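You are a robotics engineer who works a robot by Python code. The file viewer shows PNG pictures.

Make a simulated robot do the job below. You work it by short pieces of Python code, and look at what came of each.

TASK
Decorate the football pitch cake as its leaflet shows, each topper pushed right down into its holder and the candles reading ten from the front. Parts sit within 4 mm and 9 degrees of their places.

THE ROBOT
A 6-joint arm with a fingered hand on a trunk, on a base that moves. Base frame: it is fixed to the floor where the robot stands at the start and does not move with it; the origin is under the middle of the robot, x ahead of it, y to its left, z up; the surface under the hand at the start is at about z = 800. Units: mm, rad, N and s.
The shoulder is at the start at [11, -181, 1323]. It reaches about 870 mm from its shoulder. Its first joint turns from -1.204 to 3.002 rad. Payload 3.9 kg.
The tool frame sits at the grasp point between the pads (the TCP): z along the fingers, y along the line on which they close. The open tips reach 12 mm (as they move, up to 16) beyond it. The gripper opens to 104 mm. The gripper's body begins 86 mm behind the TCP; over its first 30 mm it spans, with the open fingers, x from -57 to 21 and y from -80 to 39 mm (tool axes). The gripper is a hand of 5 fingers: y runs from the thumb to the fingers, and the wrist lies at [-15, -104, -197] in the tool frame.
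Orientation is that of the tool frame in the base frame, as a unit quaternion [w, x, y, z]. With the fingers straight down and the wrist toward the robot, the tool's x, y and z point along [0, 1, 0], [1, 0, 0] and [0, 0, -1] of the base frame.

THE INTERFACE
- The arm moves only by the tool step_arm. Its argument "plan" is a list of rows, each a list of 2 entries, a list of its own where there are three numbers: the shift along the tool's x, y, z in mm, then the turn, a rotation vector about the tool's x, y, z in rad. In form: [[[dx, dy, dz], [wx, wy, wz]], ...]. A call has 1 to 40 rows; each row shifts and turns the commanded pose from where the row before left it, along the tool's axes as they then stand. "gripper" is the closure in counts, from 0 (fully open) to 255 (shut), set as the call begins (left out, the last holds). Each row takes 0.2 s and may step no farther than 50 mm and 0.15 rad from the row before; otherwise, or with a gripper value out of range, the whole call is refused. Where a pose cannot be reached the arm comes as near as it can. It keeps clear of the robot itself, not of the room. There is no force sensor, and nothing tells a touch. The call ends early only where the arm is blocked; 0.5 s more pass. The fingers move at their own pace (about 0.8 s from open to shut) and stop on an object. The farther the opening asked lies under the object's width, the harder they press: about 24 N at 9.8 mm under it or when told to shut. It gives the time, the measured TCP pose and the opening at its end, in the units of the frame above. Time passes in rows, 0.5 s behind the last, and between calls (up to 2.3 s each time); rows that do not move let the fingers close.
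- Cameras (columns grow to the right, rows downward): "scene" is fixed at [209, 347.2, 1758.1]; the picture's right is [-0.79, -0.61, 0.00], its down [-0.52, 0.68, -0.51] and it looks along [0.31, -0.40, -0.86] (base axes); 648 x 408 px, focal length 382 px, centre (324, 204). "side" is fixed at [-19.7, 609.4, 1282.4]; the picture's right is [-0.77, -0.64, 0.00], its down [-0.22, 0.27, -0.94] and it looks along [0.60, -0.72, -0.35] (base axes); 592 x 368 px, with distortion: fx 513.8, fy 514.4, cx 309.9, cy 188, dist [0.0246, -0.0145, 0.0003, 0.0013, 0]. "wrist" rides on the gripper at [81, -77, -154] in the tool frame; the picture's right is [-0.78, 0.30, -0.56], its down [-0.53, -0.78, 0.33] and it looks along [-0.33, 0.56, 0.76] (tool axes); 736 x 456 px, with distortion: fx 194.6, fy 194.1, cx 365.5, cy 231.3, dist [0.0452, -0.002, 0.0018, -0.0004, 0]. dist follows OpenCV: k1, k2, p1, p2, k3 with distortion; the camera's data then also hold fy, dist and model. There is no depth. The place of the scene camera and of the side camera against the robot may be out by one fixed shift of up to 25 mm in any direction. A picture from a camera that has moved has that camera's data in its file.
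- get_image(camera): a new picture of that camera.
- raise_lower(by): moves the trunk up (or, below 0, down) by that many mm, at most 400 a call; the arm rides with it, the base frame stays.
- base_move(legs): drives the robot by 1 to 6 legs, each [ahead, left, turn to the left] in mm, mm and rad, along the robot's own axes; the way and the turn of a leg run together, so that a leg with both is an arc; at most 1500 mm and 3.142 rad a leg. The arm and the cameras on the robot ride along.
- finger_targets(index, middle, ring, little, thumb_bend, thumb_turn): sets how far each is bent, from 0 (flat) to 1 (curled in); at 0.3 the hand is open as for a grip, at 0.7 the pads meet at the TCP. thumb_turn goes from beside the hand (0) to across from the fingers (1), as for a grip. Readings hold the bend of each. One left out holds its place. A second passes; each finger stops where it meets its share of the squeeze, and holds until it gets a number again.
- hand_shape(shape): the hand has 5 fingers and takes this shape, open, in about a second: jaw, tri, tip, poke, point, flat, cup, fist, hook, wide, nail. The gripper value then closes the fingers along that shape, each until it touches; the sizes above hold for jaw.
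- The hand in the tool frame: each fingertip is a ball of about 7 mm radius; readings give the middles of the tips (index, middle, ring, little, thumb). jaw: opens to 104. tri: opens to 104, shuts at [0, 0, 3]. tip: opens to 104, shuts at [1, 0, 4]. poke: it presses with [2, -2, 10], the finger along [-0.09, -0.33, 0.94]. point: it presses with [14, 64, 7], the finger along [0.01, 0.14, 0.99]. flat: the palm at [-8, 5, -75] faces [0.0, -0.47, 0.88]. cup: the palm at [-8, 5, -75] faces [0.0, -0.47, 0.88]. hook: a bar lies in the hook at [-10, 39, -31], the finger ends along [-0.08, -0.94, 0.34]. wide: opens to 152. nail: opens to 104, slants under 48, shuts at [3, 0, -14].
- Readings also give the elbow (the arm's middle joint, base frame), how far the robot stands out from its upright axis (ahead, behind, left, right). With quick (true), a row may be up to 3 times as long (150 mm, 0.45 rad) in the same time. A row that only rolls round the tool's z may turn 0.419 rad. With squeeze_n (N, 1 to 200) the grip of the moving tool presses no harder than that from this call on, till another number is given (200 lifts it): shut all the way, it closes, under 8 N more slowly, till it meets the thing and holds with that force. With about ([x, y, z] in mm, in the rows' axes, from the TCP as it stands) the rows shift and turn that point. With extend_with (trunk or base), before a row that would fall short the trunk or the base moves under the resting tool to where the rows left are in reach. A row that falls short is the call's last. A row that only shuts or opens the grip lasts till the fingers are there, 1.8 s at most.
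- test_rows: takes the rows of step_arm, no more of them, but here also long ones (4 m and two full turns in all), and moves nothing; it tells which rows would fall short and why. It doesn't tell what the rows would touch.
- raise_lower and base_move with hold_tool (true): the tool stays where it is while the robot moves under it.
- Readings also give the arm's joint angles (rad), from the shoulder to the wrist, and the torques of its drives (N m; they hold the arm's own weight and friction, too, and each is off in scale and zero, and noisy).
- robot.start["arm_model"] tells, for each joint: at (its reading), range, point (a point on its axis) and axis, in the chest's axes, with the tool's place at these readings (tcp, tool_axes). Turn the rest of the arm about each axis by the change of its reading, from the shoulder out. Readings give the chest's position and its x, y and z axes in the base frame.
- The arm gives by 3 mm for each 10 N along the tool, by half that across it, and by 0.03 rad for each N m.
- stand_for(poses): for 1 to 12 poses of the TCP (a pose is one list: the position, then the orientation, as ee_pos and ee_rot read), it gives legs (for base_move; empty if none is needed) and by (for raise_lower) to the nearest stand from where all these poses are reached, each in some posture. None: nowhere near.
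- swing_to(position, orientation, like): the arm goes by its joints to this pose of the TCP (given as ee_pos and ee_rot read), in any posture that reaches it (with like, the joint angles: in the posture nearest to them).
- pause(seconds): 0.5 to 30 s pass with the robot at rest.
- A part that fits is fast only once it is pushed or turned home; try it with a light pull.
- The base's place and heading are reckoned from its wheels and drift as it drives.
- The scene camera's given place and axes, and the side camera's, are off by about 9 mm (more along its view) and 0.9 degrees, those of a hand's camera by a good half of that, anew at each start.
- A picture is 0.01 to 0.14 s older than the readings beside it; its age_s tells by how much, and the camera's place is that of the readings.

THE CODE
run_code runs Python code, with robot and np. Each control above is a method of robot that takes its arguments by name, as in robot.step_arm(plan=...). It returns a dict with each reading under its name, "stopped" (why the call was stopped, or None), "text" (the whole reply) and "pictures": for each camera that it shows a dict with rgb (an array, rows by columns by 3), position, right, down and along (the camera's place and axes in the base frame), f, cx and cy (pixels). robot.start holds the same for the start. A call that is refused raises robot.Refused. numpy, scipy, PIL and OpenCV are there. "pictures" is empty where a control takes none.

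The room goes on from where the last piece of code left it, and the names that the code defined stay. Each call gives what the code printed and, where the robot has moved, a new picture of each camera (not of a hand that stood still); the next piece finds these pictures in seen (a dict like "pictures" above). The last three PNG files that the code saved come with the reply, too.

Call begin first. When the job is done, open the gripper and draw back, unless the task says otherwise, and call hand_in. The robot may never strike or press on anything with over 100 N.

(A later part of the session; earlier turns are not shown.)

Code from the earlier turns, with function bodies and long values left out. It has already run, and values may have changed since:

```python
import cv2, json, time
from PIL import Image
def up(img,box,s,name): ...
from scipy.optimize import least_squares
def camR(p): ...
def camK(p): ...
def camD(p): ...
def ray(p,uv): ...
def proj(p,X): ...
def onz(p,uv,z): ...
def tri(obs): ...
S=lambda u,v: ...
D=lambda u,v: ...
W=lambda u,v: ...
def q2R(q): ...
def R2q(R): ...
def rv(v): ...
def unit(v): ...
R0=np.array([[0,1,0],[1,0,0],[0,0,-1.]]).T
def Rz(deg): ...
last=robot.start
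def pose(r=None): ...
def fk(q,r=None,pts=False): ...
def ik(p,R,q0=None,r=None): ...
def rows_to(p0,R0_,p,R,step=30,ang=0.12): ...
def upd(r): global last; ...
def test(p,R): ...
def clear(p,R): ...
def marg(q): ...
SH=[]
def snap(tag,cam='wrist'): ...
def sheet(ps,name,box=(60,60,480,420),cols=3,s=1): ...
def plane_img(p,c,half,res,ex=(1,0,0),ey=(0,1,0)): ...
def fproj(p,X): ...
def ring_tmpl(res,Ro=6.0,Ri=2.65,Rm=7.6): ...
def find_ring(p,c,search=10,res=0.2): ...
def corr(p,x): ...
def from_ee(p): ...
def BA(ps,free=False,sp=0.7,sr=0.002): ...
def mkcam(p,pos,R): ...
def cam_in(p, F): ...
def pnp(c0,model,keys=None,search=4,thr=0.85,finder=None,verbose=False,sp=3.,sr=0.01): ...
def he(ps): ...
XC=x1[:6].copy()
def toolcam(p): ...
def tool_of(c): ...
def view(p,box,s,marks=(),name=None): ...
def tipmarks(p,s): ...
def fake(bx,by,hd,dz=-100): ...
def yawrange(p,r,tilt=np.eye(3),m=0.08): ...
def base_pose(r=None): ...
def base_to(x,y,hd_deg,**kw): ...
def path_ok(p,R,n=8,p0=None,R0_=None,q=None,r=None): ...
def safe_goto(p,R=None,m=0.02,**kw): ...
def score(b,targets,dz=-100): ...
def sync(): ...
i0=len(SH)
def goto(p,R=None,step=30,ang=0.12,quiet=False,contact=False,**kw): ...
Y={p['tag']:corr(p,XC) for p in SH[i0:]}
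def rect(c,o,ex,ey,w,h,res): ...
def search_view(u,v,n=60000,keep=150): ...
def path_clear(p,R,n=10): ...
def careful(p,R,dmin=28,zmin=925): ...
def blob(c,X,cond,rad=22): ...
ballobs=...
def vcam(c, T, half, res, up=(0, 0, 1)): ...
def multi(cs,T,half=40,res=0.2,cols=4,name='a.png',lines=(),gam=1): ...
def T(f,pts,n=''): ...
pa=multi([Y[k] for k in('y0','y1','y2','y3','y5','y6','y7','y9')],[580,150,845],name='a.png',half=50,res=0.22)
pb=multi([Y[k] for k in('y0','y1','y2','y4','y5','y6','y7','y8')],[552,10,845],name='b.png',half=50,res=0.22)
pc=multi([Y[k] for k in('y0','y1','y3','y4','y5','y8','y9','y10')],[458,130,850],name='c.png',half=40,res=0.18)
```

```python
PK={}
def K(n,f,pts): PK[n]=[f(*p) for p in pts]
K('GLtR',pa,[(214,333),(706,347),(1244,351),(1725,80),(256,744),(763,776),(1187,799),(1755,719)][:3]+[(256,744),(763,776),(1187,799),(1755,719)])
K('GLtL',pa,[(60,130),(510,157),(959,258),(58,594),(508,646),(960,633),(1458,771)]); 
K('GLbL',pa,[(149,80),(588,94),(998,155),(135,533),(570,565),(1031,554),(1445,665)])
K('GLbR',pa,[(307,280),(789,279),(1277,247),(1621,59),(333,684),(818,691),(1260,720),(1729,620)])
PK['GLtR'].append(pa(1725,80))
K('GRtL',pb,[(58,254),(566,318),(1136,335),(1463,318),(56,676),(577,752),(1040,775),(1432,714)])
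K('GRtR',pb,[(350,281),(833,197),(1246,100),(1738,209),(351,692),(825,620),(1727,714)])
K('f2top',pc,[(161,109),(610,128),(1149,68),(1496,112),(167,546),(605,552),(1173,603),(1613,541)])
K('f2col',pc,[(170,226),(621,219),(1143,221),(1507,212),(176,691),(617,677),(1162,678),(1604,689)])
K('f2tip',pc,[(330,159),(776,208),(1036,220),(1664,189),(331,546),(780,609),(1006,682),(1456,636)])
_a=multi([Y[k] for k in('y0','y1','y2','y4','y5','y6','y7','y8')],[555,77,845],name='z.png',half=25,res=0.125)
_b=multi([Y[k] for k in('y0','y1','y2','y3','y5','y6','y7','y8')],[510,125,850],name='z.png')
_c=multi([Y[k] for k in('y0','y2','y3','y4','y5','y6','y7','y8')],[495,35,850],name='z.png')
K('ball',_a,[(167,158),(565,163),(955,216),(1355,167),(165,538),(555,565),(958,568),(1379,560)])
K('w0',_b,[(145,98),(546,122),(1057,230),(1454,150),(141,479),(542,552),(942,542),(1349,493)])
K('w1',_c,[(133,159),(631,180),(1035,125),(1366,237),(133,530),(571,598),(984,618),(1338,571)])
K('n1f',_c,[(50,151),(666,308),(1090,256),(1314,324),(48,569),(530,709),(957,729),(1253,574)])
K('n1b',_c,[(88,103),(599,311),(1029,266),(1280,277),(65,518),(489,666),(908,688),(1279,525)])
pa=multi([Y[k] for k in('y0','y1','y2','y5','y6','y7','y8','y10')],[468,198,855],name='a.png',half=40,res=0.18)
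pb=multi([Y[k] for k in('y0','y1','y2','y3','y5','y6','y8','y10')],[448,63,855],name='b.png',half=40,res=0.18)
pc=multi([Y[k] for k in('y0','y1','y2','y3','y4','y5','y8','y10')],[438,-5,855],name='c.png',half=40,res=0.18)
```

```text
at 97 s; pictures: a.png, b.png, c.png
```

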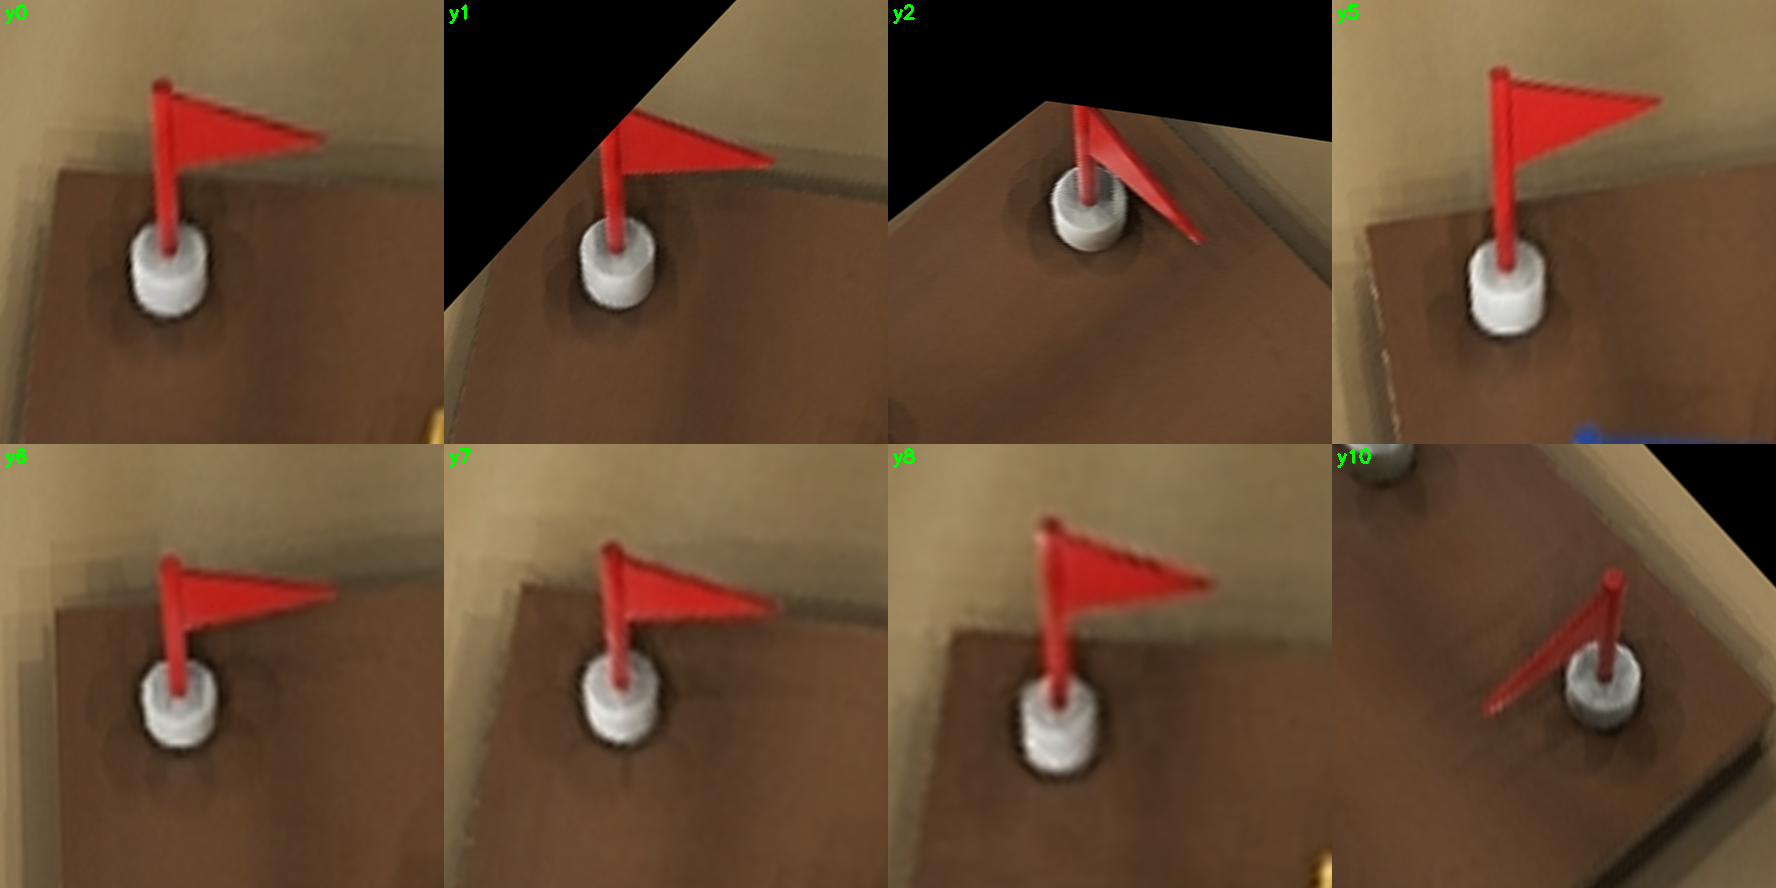

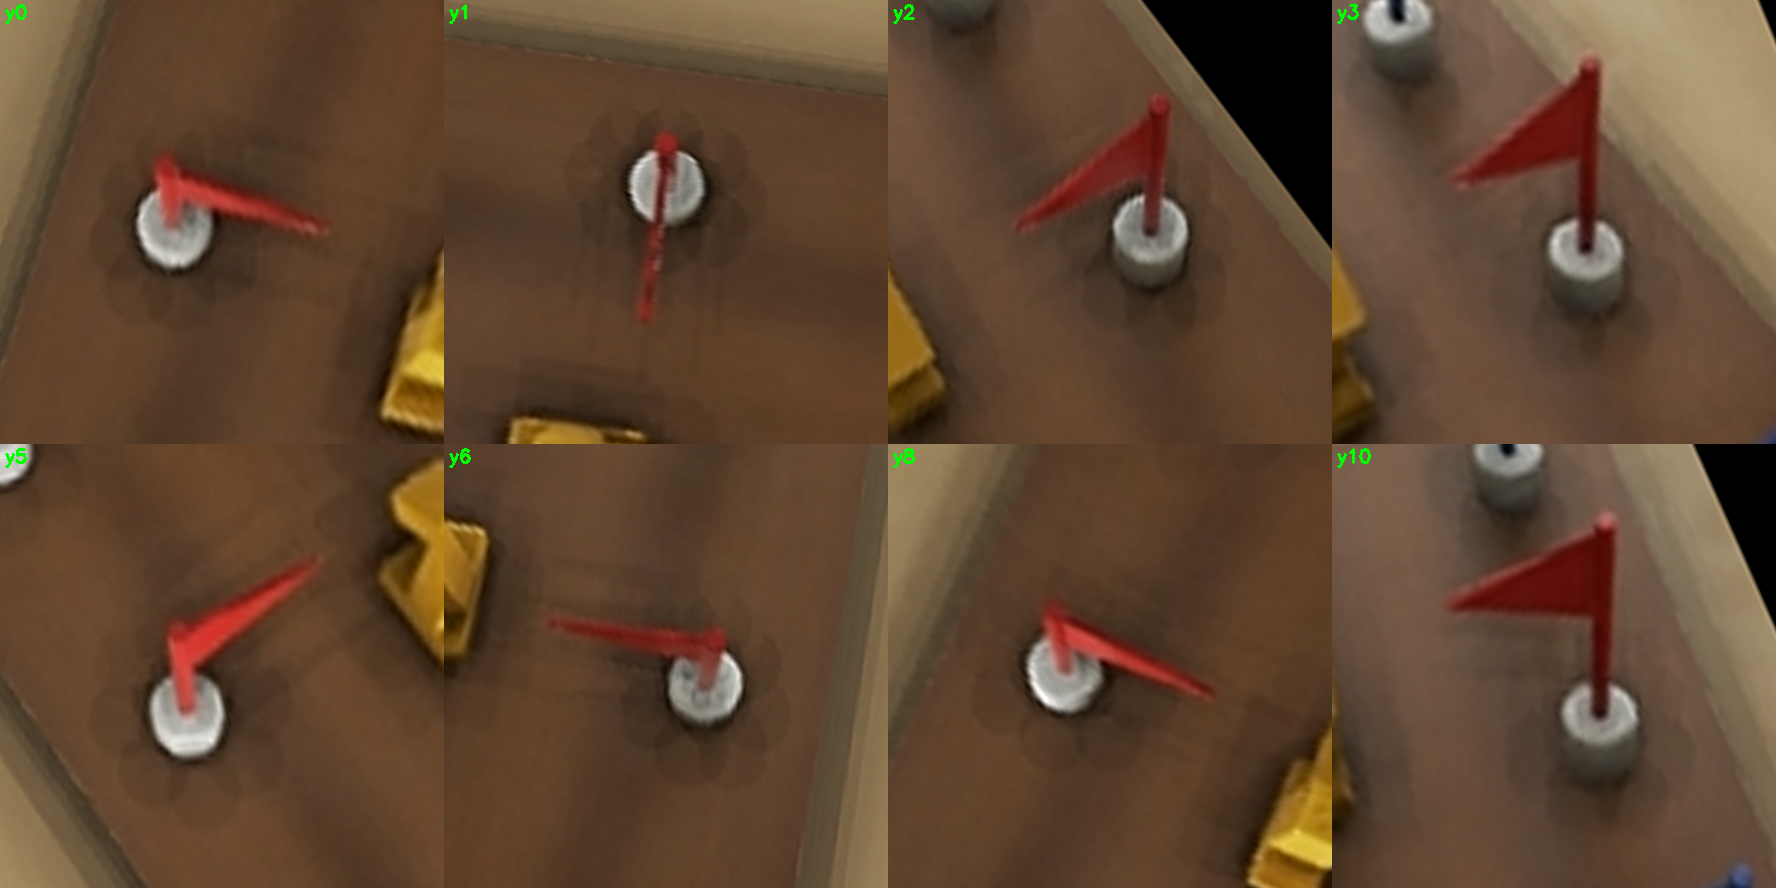

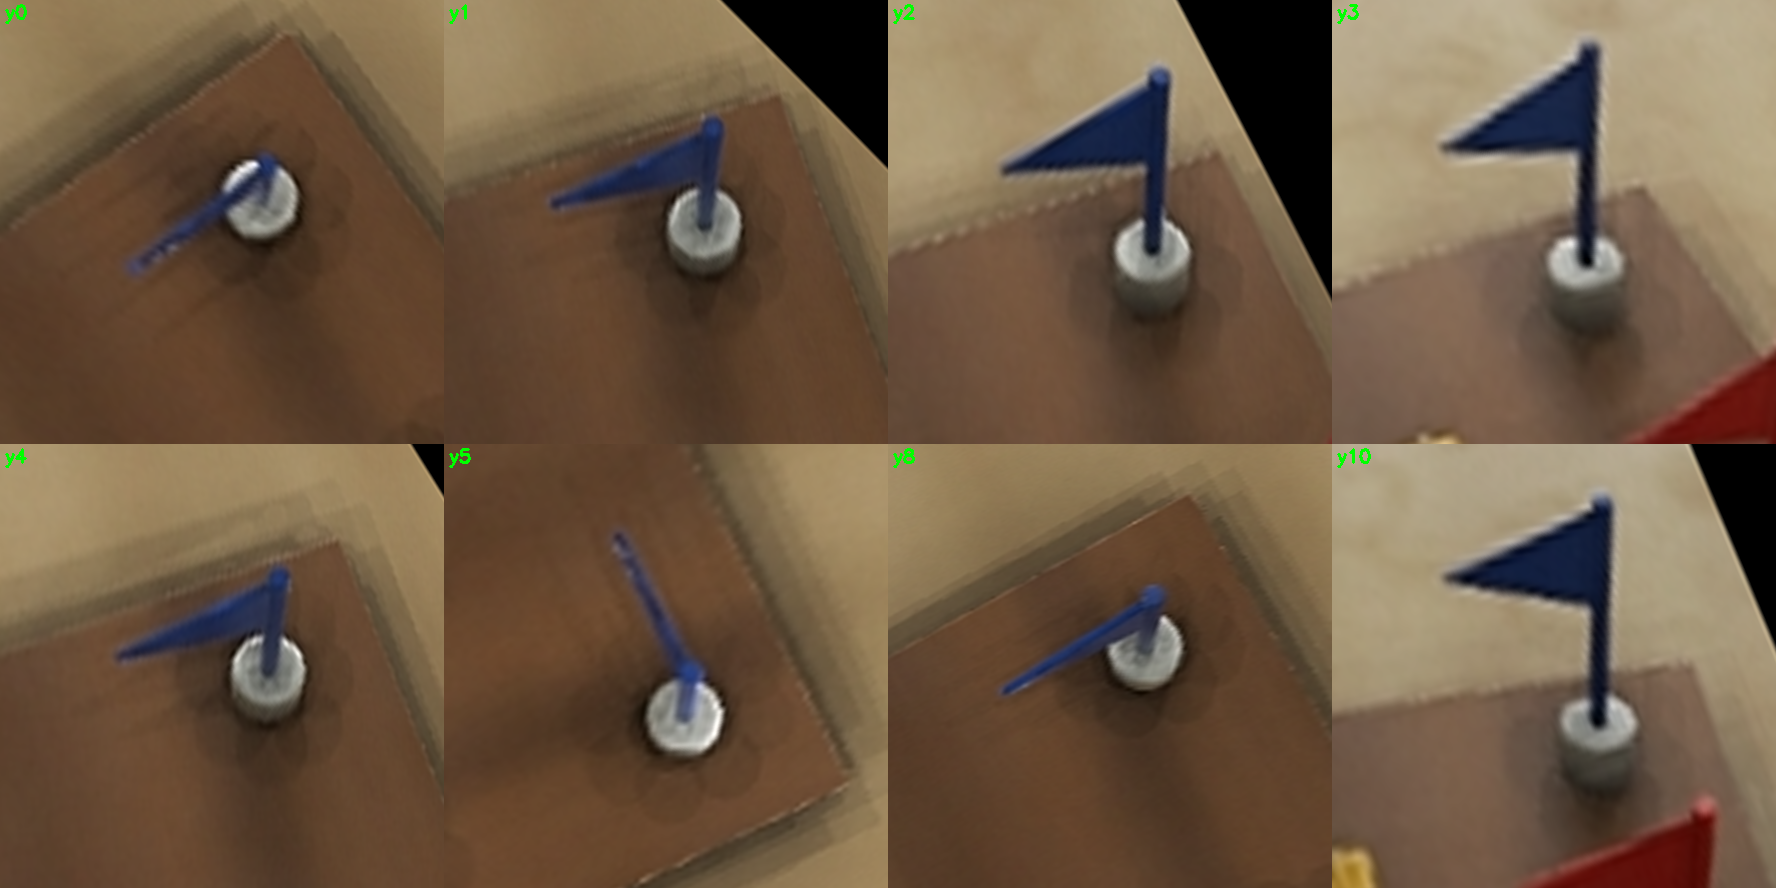

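```python
K('f1top',pa,[(162,87),(1499,74),(170,562),(612,549),(1051,524),(1613,579)])
K('f1col',pa,[(169,250),(617,245),(1088,200),(1507,265),(179,690),(621,682),(1059,702),(1604,677)])
K('f1tip',pa,[(326,140),(776,161),(1204,242),(1662,101),(338,595),(779,608),(1215,584),(1486,713)])
K('cornFL',pa,[(59,170),(1366,227),(56,608),(522,585),(951,632)])
K('f3top',pb,[(166,165),(666,143),(1159,103),(1590,64),(177,633),(715,638),(1052,609),(1605,521)])
K('f3col',pb,[(174,222),(1151,229),(1586,246),(187,708),(705,683),(1064,668),(1600,711)])
K('f3tip',pb,[(329,231),(645,321),(1017,229),(1453,184),(323,560),(548,623),(1214,694),(1447,607)])
K('f4top',pc,[(267,164),(713,127),(1159,77),(1591,50),(280,577),(691,671),(1153,596),(1603,501)])
K('f4col',pc,[(705,222),(1152,247),(1586,261),(268,669),(684,713),(1144,647),(1599,721)])
K('f4tip',pc,[(130,270),(551,206),(1002,171),(1442,150),(116,658),(617,535),(1002,692),(1444,579)])
K('cornFR',pc,[(289,33),(779,95),(1219,149),(1646,184),(339,540),(851,779),(1191,494),(1692,661)])
tags=['y%d'%i for i in range(11)]; raw={p['tag']:p for p in SH}
names=list(PK); X0=np.array([tri(PK[n])[0] for n in names])
OB={t:[(i,uv) for i,n in enumerate(names) for c,uv in PK[n] if c['tag']==t] for t in tags}
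def fBA(x,fm=True):
    X=x[:3*len(names)].reshape(-1,3); d=x[3*len(names):-6].reshape(-1,6); m=x[-6:]; res=[]
    for j,t in enumerate(tags):
        c=corr(raw[t],XC+m+d[j]); res.append(((fproj(c,X[[o[0] for o in OB[t]]])-np.array([o[1] for o in OB[t]]))/0.3).ravel())
    res.append((d/[.5,.5,.5,.0013,.0013,.0013]).ravel()); res.append(m/[1,1,1,.003,.003,.003]); return np.concatenate(res)
s=least_squares(fBA,np.r_[X0.ravel(),np.zeros(72)],loss='soft_l1',x_scale='jac')
nobs=sum(len(v) for v in OB.values()); print('rms',0.3*np.sqrt(np.mean(s.fun[:2*nobs]**2)),'mount',s.x[-6:-3],np.degrees(s.x[-3:]))
d=s.x[3*len(names):-6].reshape(-1,6); print(np.c_[d[:,:3],np.degrees(d[:,3:])])
XT=dict(zip(names,s.x[:3*len(names)].reshape(-1,3)))
v=XT['f1col']-XT['f4col']; ty=np.degrees(np.arctan2(v[1],v[0]))-90
TRAY=[np.array([*XT['ball'][:2],(XT['cornFL'][2]+XT['cornFR'][2])/2]),Rz(ty)]; print(ty,TRAY[0])
for n in names: print(n,XT[n],TRAY[1].T@(XT[n]-TRAY[0]))
YB={t:cam_in(corr(raw[t],XC+s.x[-6:]+d[j]),TRAY) for j,t in enumerate(tags)}
```

```text
rms 0.23896609209523917 mount [ 0.6  -0.07  0.48] [-0.05 -0.02  0.05]
[[ 0.58 -0.02  0.03  0.02  0.05 -0.01]
 [-0.58 -0.63 -0.21  0.01  0.02  0.09]
 [-0.03  0.28  1.17  0.01 -0.06  0.02]
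 [-0.94  0.03 -0.51 -0.04 -0.01  0.02]
 [ 0.48 -0.42  0.53  0.1   0.01  0.  ]
 [-0.52  0.61 -0.28 -0.05 -0.05 -0.01]
 [-0.25 -0.34 -0.86  0.   -0.13 -0.03]
 [-0.18 -0.11  0.19  0.01 -0.01 -0.  ]
 [ 0.51  0.   -0.06 -0.01  0.04  0.01]
 [ 0.32  0.56  0.19 -0.04  0.05 -0.03]
 [ 0.58  0.06  0.21  0.01  0.02 -0.03]]
-8.20609676308841 [558.12  82.22 825.81]
GLtR [553.95 122.7  869.44] [-9.91 39.47 43.63]
GLtL [562.6  181.54 866.67] [-9.74 98.94 40.85]
GLbL [584.14 177.89 869.04] [12.1  98.41 43.23]
GLbR [575.98 119.44 868.09] [12.36 39.38 42.27]
GRtL [542.42  43.85 867.98] [-10.06 -40.22  42.17]
GRtR [534.64 -14.76 866.9 ] [ -9.4  -99.34  41.09]
f2top [449.65 132.83 892.78] [-114.58   34.61   66.96]
f2col [449.78 132.83 838.86] [-114.46   34.63   13.04]
f2tip [477.16 129.09 880.13] [-86.83  34.83  54.31]
ball [558.12  82.22 849.54] [ 0.    0.   23.72]
w0 [505.05 134.73 885.05] [-60.02  44.4   59.23]
w1 [492.49  46.03 885.31] [-59.8  -45.19  59.5 ]
n1f [489.21  63.2  864.16] [-65.5  -28.66  38.34]
n1b [500.31  61.47 865.15] [-54.26 -28.79  39.33]
f1top [459.82 201.85 892.77] [-114.37  104.37   66.95]
f1col [459.71 201.89 838.9 ] [-114.48  104.4    13.09]
f1tip [487.2  198.24 879.1 ] [-86.75 104.71  53.29]
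cornFL [438.94 229.74 825.32] [-139.02  128.99   -0.49]
f3top [439.82  63.89 892.9 ] [-114.48  -35.03   67.08]
f3col [439.73  63.89 839.07] [-114.56  -35.04   13.25]
f3tip [467.1   60.09 879.53] [-86.93 -34.9   53.72]
f4top [429.75  -5.   892.32] [-114.61 -104.65   66.51]
f4col [429.89  -4.87 839.33] [-114.48 -104.5    13.51]
f4tip [457.17  -8.82 879.74] [ -86.92 -104.52   53.93]
cornFR [401.94 -25.41 826.31] [-139.22 -128.82    0.49]
at 97 s; pictures: none, as the robot has not moved
```

```python
Z=[[[0,0,0],[0,0,0]]]
def grip(g,n=2,**kw):
    r=upd(robot.step_arm(plan=Z*n,gripper=g,**kw)); print('open',r['opening'],'tips',r['fingertips'],'bend',r['bend']); return r
def W2(F,x): return F[0]+F[1]@np.array(x,float)
def yawof(R): return np.degrees(np.arctan2(R[1,0],R[0,0]))
def circ(c,r,z=None,n=40):
    a=np.linspace(0,2*np.pi,n+1); c=np.array(c,float); return c+np.c_[r*np.cos(a),r*np.sin(a),0*a]
def sph(c,cen,r):
    d=unit(np.array(cen)-c['position']); ex=unit(np.cross(d,[0.1,0.2,1])); ey=np.cross(d,ex); a=np.linspace(0,2*np.pi,41)
    return np.array(cen)+r*(np.outer(np.cos(a),ex)+np.outer(np.sin(a),ey))
def zoom(c,Tc,half=30,res=0.1,lines=(),up=(0,0,1),gam=1,col=(0,255,255)):
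    im,f,g=vcam(c,np.array(Tc,float),half,res,up); im=np.ascontiguousarray(im[:-1,:-1])
    if gam!=1: im=(255*(im/255.)**gam).astype(np.uint8)
    for ln in lines: cv2.polylines(im,[np.round(g(ln)*16).astype(np.int32)],False,col,1,cv2.LINE_AA,4)
    return im,f
def save(ims,name='a.png'): Image.fromarray(np.hstack(ims)).save(name)
upd(robot.hand_shape(shape='tri')); grip(135)
Rg=TRAY[1]@R0
print(path_ok(W2(TRAY,[0,0,27]),Rg))
careful(W2(TRAY,[0,0,130]),Rg)
safe_goto(W2(TRAY,[-1,0,75]),Rg)
c=cam_in(corr(snap('bh'),XC),TRAY)
save([zoom(c,[0,0,24],40,0.1,[sph(c,[0,0,24],13)])[0]])
```

```text
open 49.1 tips [[8.7, 32.1, 4.1], [-9.1, 31.7, 3.1], [-25.0, -6.6, -56.1], [-36.5, -7.6, -62.7], [0.0, -32.0, 3.5]] bend [0.51, 0.52, 0.95, 0.96, 0.51, 1.0]
(0.11765104619257763, array([ 0.39,  0.05,  0.  ,  1.67, -0.44, -1.58,  0.78]))
at [558.6  82.1 954.4] err [ 0.48 -0.12 -1.41] rot [ 0.49 -0.03 -0.23] open 49.4 q [ 0.57  0.05  1.8  -0.45 -1.84  0.65] 
at [557.9  83.1 900.1] err [ 0.77  0.74 -0.71] rot [ 0.4  -0.11 -0.23] open 49.4 q [ 0.46  0.04  1.75 -0.45 -1.71  0.72]
at 103 s; pictures: scene, wrist, side, a.png
```

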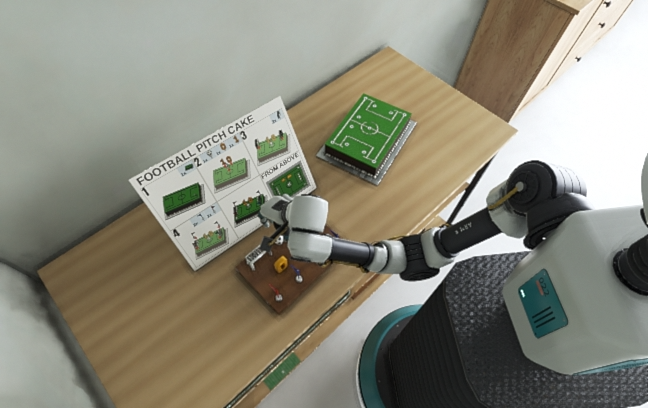

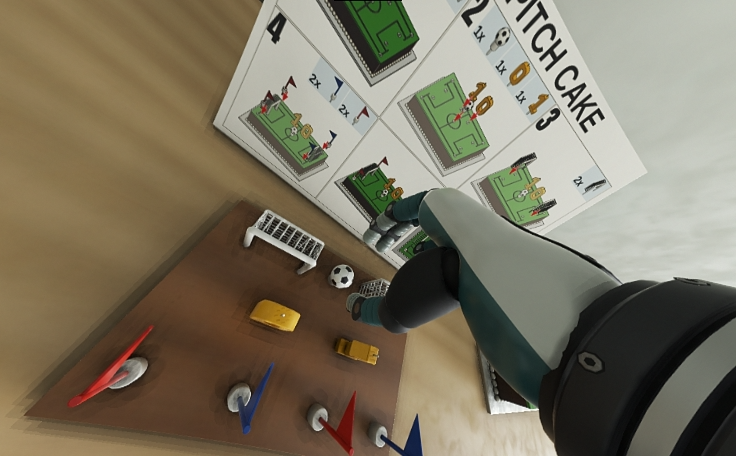

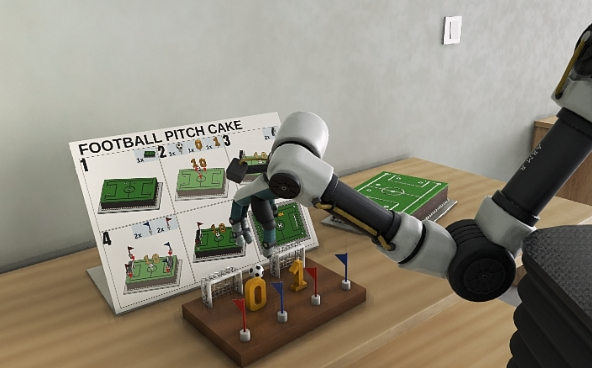

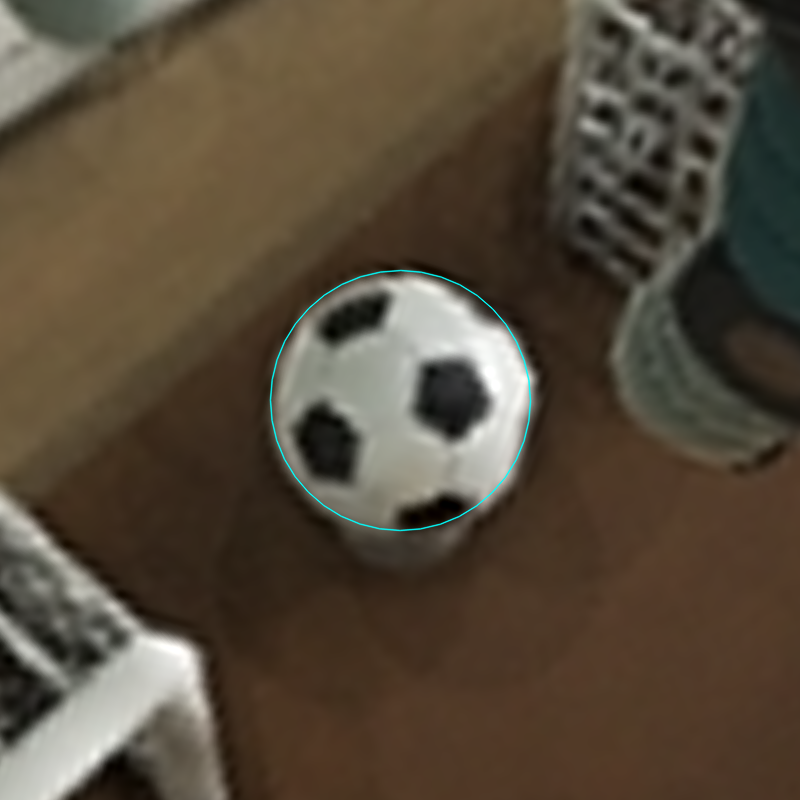

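```python
safe_goto(W2(TRAY,[-1.3,-0.8,50]),Rg,step=12)
safe_goto(W2(TRAY,[-1.3,-0.8,28]),Rg,step=8); print(last['elbow'])
p=snap('bg0'); c=cam_in(corr(p,XC),TRAY); print('tool in tray',tool_of(c)[0])
save([zoom(c,[0,0,24],45,0.1,[sph(c,[0,0,24],13)])[0]])
up(robot.get_image(camera='side')['pictures']['side']['rgb'],(180,180,380,368),5,'b.png')
```

```text
at [557.8  82.1 874.2] err [ 1.08  0.49 -1.61] rot [ 0.4  -0.11 -0.23] open 49.2 q [ 0.42  0.04  1.72 -0.44 -1.64  0.75] 
at [557.7  82.6 853.4] err [ 0.98  0.99 -0.41] rot [ 0.4  -0.11 -0.23] open 49.2 q [ 0.39  0.04  1.68 -0.44 -1.58  0.78] 
[213.0, -63.7, 919.8]
tool in tray [ 0.68  1.34 27.04]
at 105 s; pictures: scene, wrist, side, a.png, b.png
```

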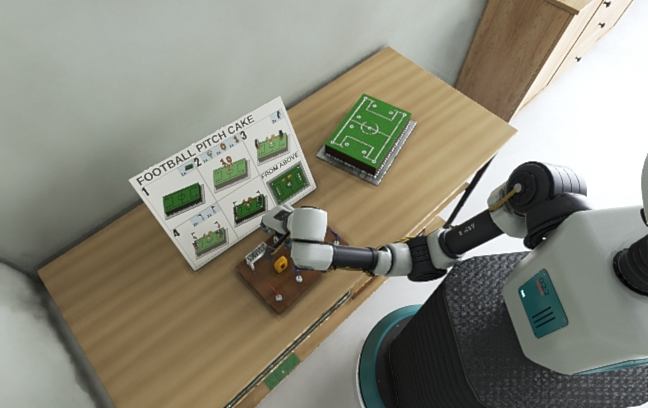

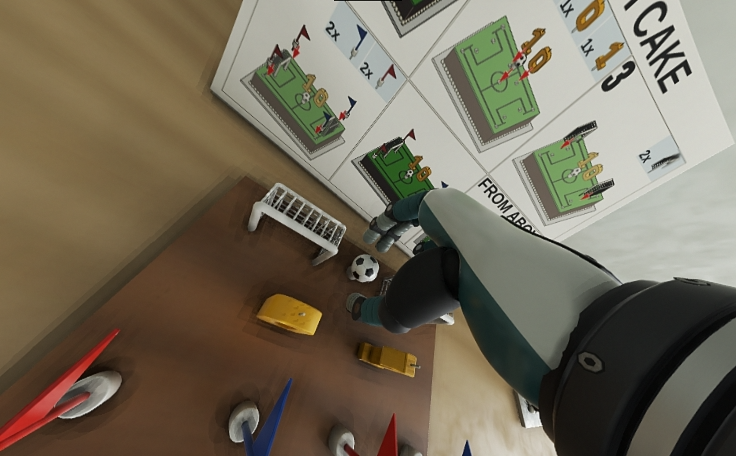

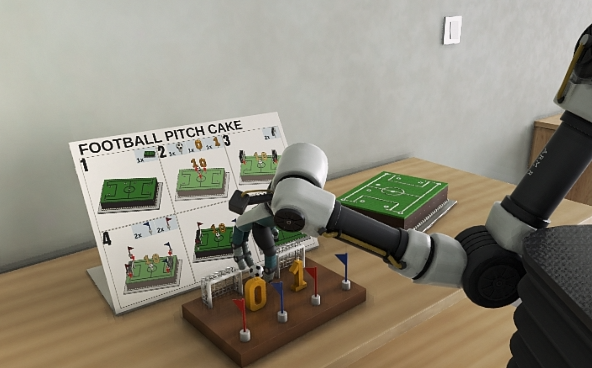

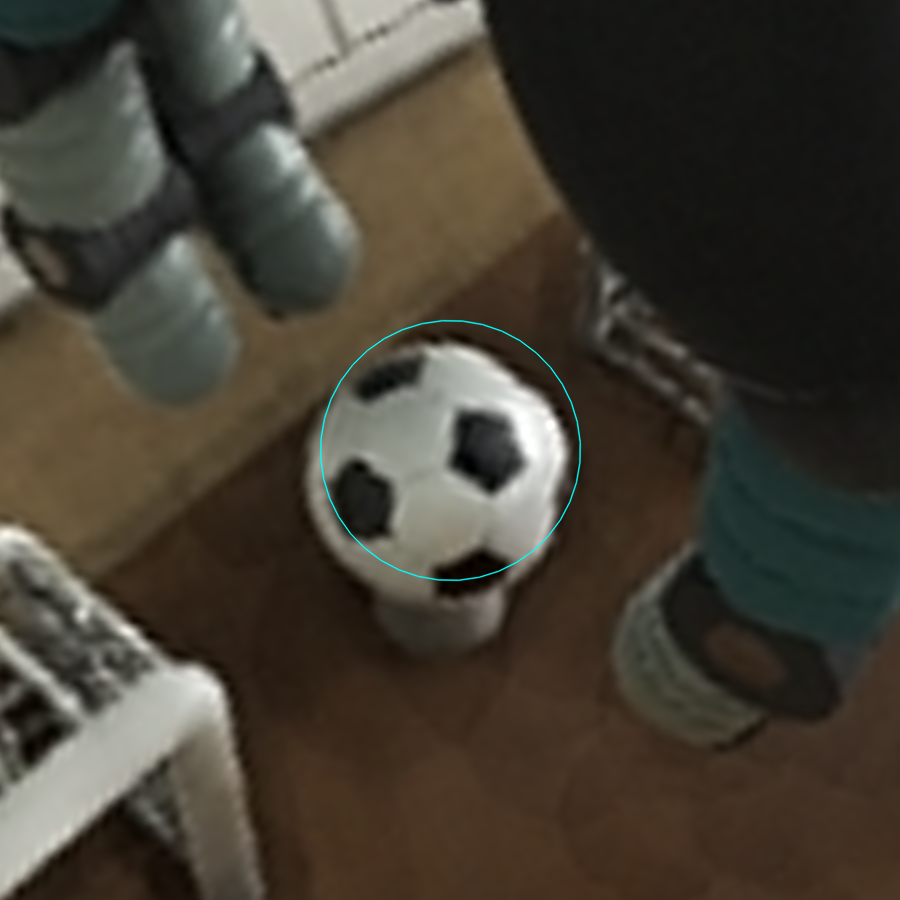

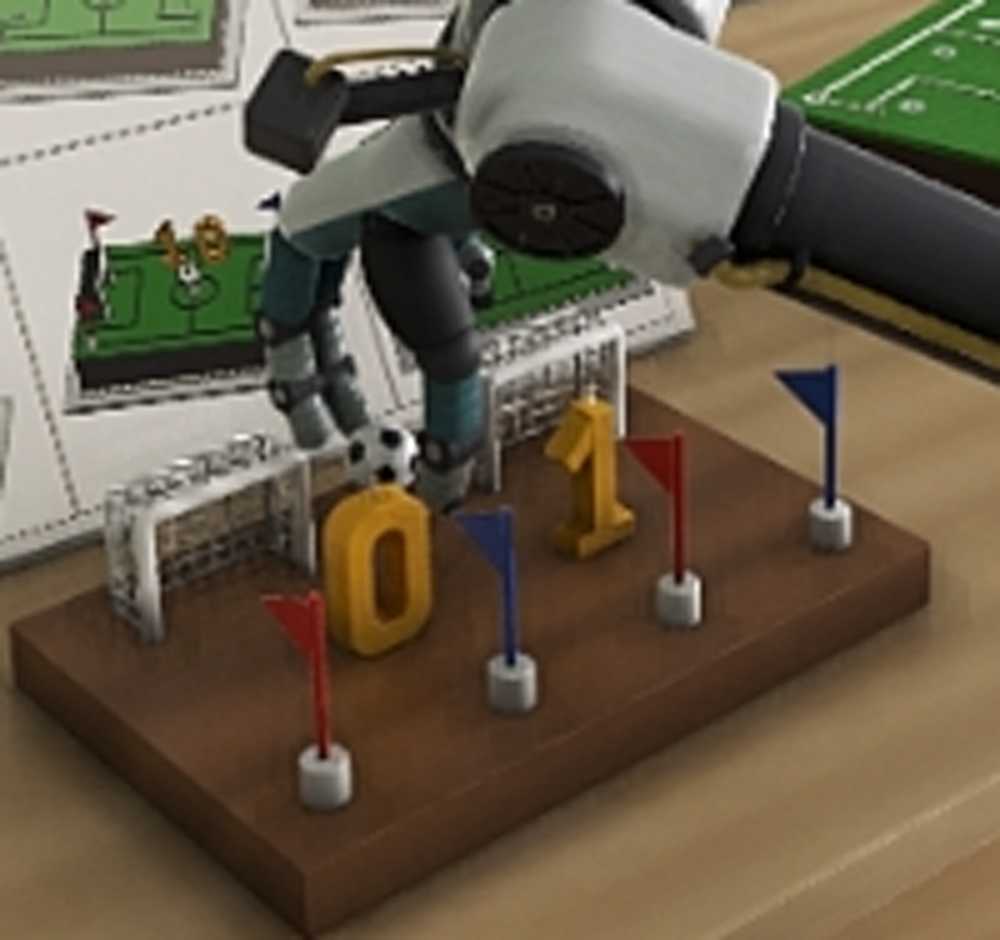

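```python
from scipy.spatial import ConvexHull
from scipy.ndimage import map_coordinates
def cyl(a,b,r,n=28):
    a=np.array(a,float);b=np.array(b,float);d=unit(b-a);ex=unit(np.cross(d,[0.3,0.5,0.8] if abs(d[2])<.9 else[1,0,0]));ey=np.cross(d,ex)
    t=np.linspace(0,2*np.pi,n,endpoint=False);c=r*(np.outer(np.cos(t),ex)+np.outer(np.sin(t),ey)); return np.r_[a+c,b+c]
def prism(yz,t): return np.array([[x,y,z] for x in(-t/2,t/2) for y,z in yz],float)
def rrect(w,h,r,z0=0):
    out=[]
    for cy,cz,a0 in((w/2-r,h-r,0),(-w/2+r,h-r,90),(-w/2+r,r,180),(w/2-r,r,270)):
        for a in np.radians(np.linspace(a0,a0+90,6)): out.append((cy+r*np.cos(a),z0+cz+r*np.sin(a)))
    return out
PEG=13
def m_ball(zc=24,r=13): return [(('s',np.array([0,0,zc]),r),'w'),(cyl([0,0,0],[0,0,13],6.5),'w')]
def m_flag(col): return [(cyl([0,0,0],[0,0,13],6.5),'w'),(cyl([0,0,13],[0,0,67],1.8,12),col),(np.array([[x,y,z] for y in(-.7,.7) for x,z in((0,65),(0,43),(28,54))],float),col)]
def m_c0(w=31,h=54,r=12,t=12): return [(prism(rrect(w,h,r),t),'y')]
def m_c1(t=12,h=54,sw=5.5,fw=13,fh=7,ny=17,nz=39,nz2=32,ny2=13): return [(prism([(-sw,0),(sw,0),(sw,h),(-sw,h)],t),'y'),(prism([(-fw,0),(fw,0),(fw,fh),(-fw,fh)],t),'y'),(prism([(sw,h),(ny,nz),(ny2,nz2),(0,nz2+12)],t),'y')]
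def m_goal(h=42,r=3,d=22): return [(cyl([0,30,0],[0,30,h+1],r,16),'w'),(cyl([0,-30,0],[0,-30,h+1],r,16),'w'),(cyl([0,-32,h],[0,32,h],r,16),'w'),(cyl([d,-30,h],[d,30,h],1.5,12),'w'),(np.array([[x,y,z] for x in(1,d) for y in(-30,30) for z in(h-1,h)],float),None),(np.array([[x,y,z] for x in(1,d) for y in(-30,-29) for z in(1,h)],float),None),(np.array([[x,y,z] for x in(1,d) for y in(30,29) for z in(1,h)],float),None),(np.array([[x,y,z] for x in(d-1,d) for y in(30,-30) for z in(1,h)],float),None)]
def hulls(c,model,F):
    out=[]; co=F[1].T@(c['position']-F[0])
    for V,cls in model:
        if isinstance(V,tuple): V=sph({'position':co},V[1],V[2])[:-1]
        uv=fproj(c,V@F[1].T+F[0]); h=ConvexHull(uv); out.append((V[h.vertices],uv[h.vertices],h.equations,cls))
    return out
def samples(c,model,F,step=1.0):
    Hs=hulls(c,model,F); P=[];N=[];C=[]
    for i,(V,uv,eq,cls) in enumerate(Hs):
        if cls is None: continue
        e=np.roll(uv,-1,0)-uv; Ls=np.linalg.norm(e,axis=1); cum=np.r_[0,np.cumsum(Ls)]
        s=np.arange(step/2,cum[-1],step); k=np.searchsorted(cum,s)-1; t=((s-cum[k])/Ls[k])[:,None]
        p3=V[k]*(1-t)+np.roll(V,-1,0)[k]*t; u=uv[k]+e[k]*t; n=np.c_[e[k,1],-e[k,0]]/Ls[k,None]
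        ok=np.ones(len(s),bool)
        for j,(V2,uv2,eq2,c2) in enumerate(Hs):
            if j!=i:
                for off in(0.3,1.6): ok&=((u+off*n)@eq2[:,:2].T+eq2[:,2]).max(1)>0
        P.append(p3[ok]);N.append(n[ok]);C+=[cls]*int(ok.sum())
    return np.vstack(P),np.vstack(N),np.array(C)
def iscls(col,cls):
    R,G,B=col[...,0],col[...,1],col[...,2]; mx=col.max(-1)+1e-6;mn=col.min(-1)
    if cls=='w': return ((mx-mn)/mx<0.25)&(mx>70)
    if cls=='r': return (R>1.9*G)&(R>60)
    if cls=='b': return (B>1.25*R)&(B>1.1*G)
    if cls=='y': return (B<0.42*R)&(G>0.55*R)&(R>G)&(R>70)
    if cls=='bg': return ((G>1.25*R)&(G>1.5*B))|((R>1.08*G)&(R<1.9*G)&(G>1.05*B)&(B>0.33*R))
def measure(c,uv,N,C,rng_=2.0,strict=True):
    ts=np.arange(-rng_-2,rng_+2.01,0.25); pts=uv[:,None]+ts[None,:,None]*N[:,None]
    im=c['rgb'].astype(np.float32)
    col=cv2.remap(im,pts[...,0].astype(np.float32),pts[...,1].astype(np.float32),cv2.INTER_CUBIC)
    d=np.full(len(uv),np.nan); k=5
    for i in range(len(uv)):
        if not(5<uv[i,0]<730 and 5<uv[i,1]<450): continue
        p=col[i]; g=np.linalg.norm(p[4:]-p[:-4],axis=1); g=np.r_[0,0,g,0,0]
        ok=np.zeros(len(ts),bool); ok[8:-8]=iscls(p[8-k:-8-k],C[i])
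        if strict: ok[8:-8]&=iscls(p[15:-1],'bg')
        else: ok[8:-8]&=~iscls(p[15:-1],C[i])
        ok[1:-1]&=(g[1:-1]>=g[2:])&(g[1:-1]>=g[:-2])&(g[1:-1]>14)
        if not ok.any(): continue
        j=np.argmax(g*ok*np.exp(-0.5*(ts/(rng_*1.2))**2)); w=np.maximum(g[j-4:j+5]-0.5*g[j],0); d[i]=(ts[j-4:j+5]*w).sum()/w.sum()
    return d
def fit(c,objs,mode='cam',sig=(2,2,2,.005,.005,.005),rngs=(3,2,1.2,1.0),strict=True,piv=(0,0,0),verbose=True,sp=0.35):
    # objs: list of (model,F). mode cam: refine camera; mode obj: refine pose of objs[0] (offsets in the camera's parent frame, about pivot)
    x=np.zeros(7); sig=np.array(sig,float); piv=np.array(piv,float)
    def st(x):
        if mode=='cam': return corr(c,x[:6]),objs
        m,F=objs[0]; R=rv(x[3:6])@F[1]; return c,[(m,[F[0]+F[1]@piv+x[:3]-R@piv,R])]
    for r_ in rngs:
        cc,oo=st(x); D=[]
        for m,F in oo:
            P,N,C=samples(cc,m,F); uv=fproj(cc,P@F[1].T+F[0]); d=measure(cc,uv,N,C,r_,strict); k=np.isfinite(d)
            D.append((P[k],N[k],uv[k]+d[k,None]*N[k]))
        def f(x):
            cc,oo=st(x)
            return np.concatenate([(((fproj(cc,P@F[1].T+F[0])-U)*N).sum(1)+x[6])/sp for (m,F),(P,N,U) in zip(oo,D) if len(P)]+[x[:6]/sig,x[6:]/0.2])
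        def loss(z):
            rho=np.array([np.log1p(z),1/(1+z),-1/(1+z)**2]); rho[0,-7:]=z[-7:];rho[1,-7:]=1;rho[2,-7:]=0; return rho
        s=least_squares(f,x,loss=loss,x_scale=[1,1,1,.01,.01,.01,1]); x=s.x
    cc,oo=st(x); U=np.vstack([d[2] for d in D])
    if verbose: print('fit n',len(U),'mad %.2f'%(sp*np.median(abs(s.fun[:-7]))),'d',x[:3],np.degrees(x[3:6]),'bias %.2f'%x[6])
    return (cc if mode=='cam' else oo[0][1]),U
def outl(c,objs):
    return [np.r_[V,V[:1]]@F[1].T+F[0] for m,F in objs for V,uv,eq,cls in hulls(c,m,F) if cls]
I3=np.eye(3)
def at(x,y,z=0,yaw=0): return [np.array([x,y,z],float),Rz(yaw)]
multi([YB[k] for k in('y0','y1','y2','y3','y5','y6','y7','y8')],[0,0,0],name='z.png')
def panel(cs,objs,Tc,half,res,name):
    ims=[zoom(c,Tc,half,res,outl(c,objs))[0] for c in cs]; n=len(ims)//2
    Image.fromarray(np.vstack([np.hstack(ims[:n]),np.hstack(ims[n:])])).save(name)
cbg=c
cs=[YB[k] for k in('y1','y3','y5','y6','y8')]+[cam_in(corr(raw2,XC),TRAY) for raw2 in SH if raw2['tag']=='bh']
panel(cs,[(m_c0(),at(-60,44.7))],[-60,44.7,27],32,0.125,'a.png')
panel(cs,[(m_c1(),at(-60,-45))],[-60,-43,27],32,0.125,'b.png')
```

```text
at 105 s; pictures: z.png, a.png, b.png
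```

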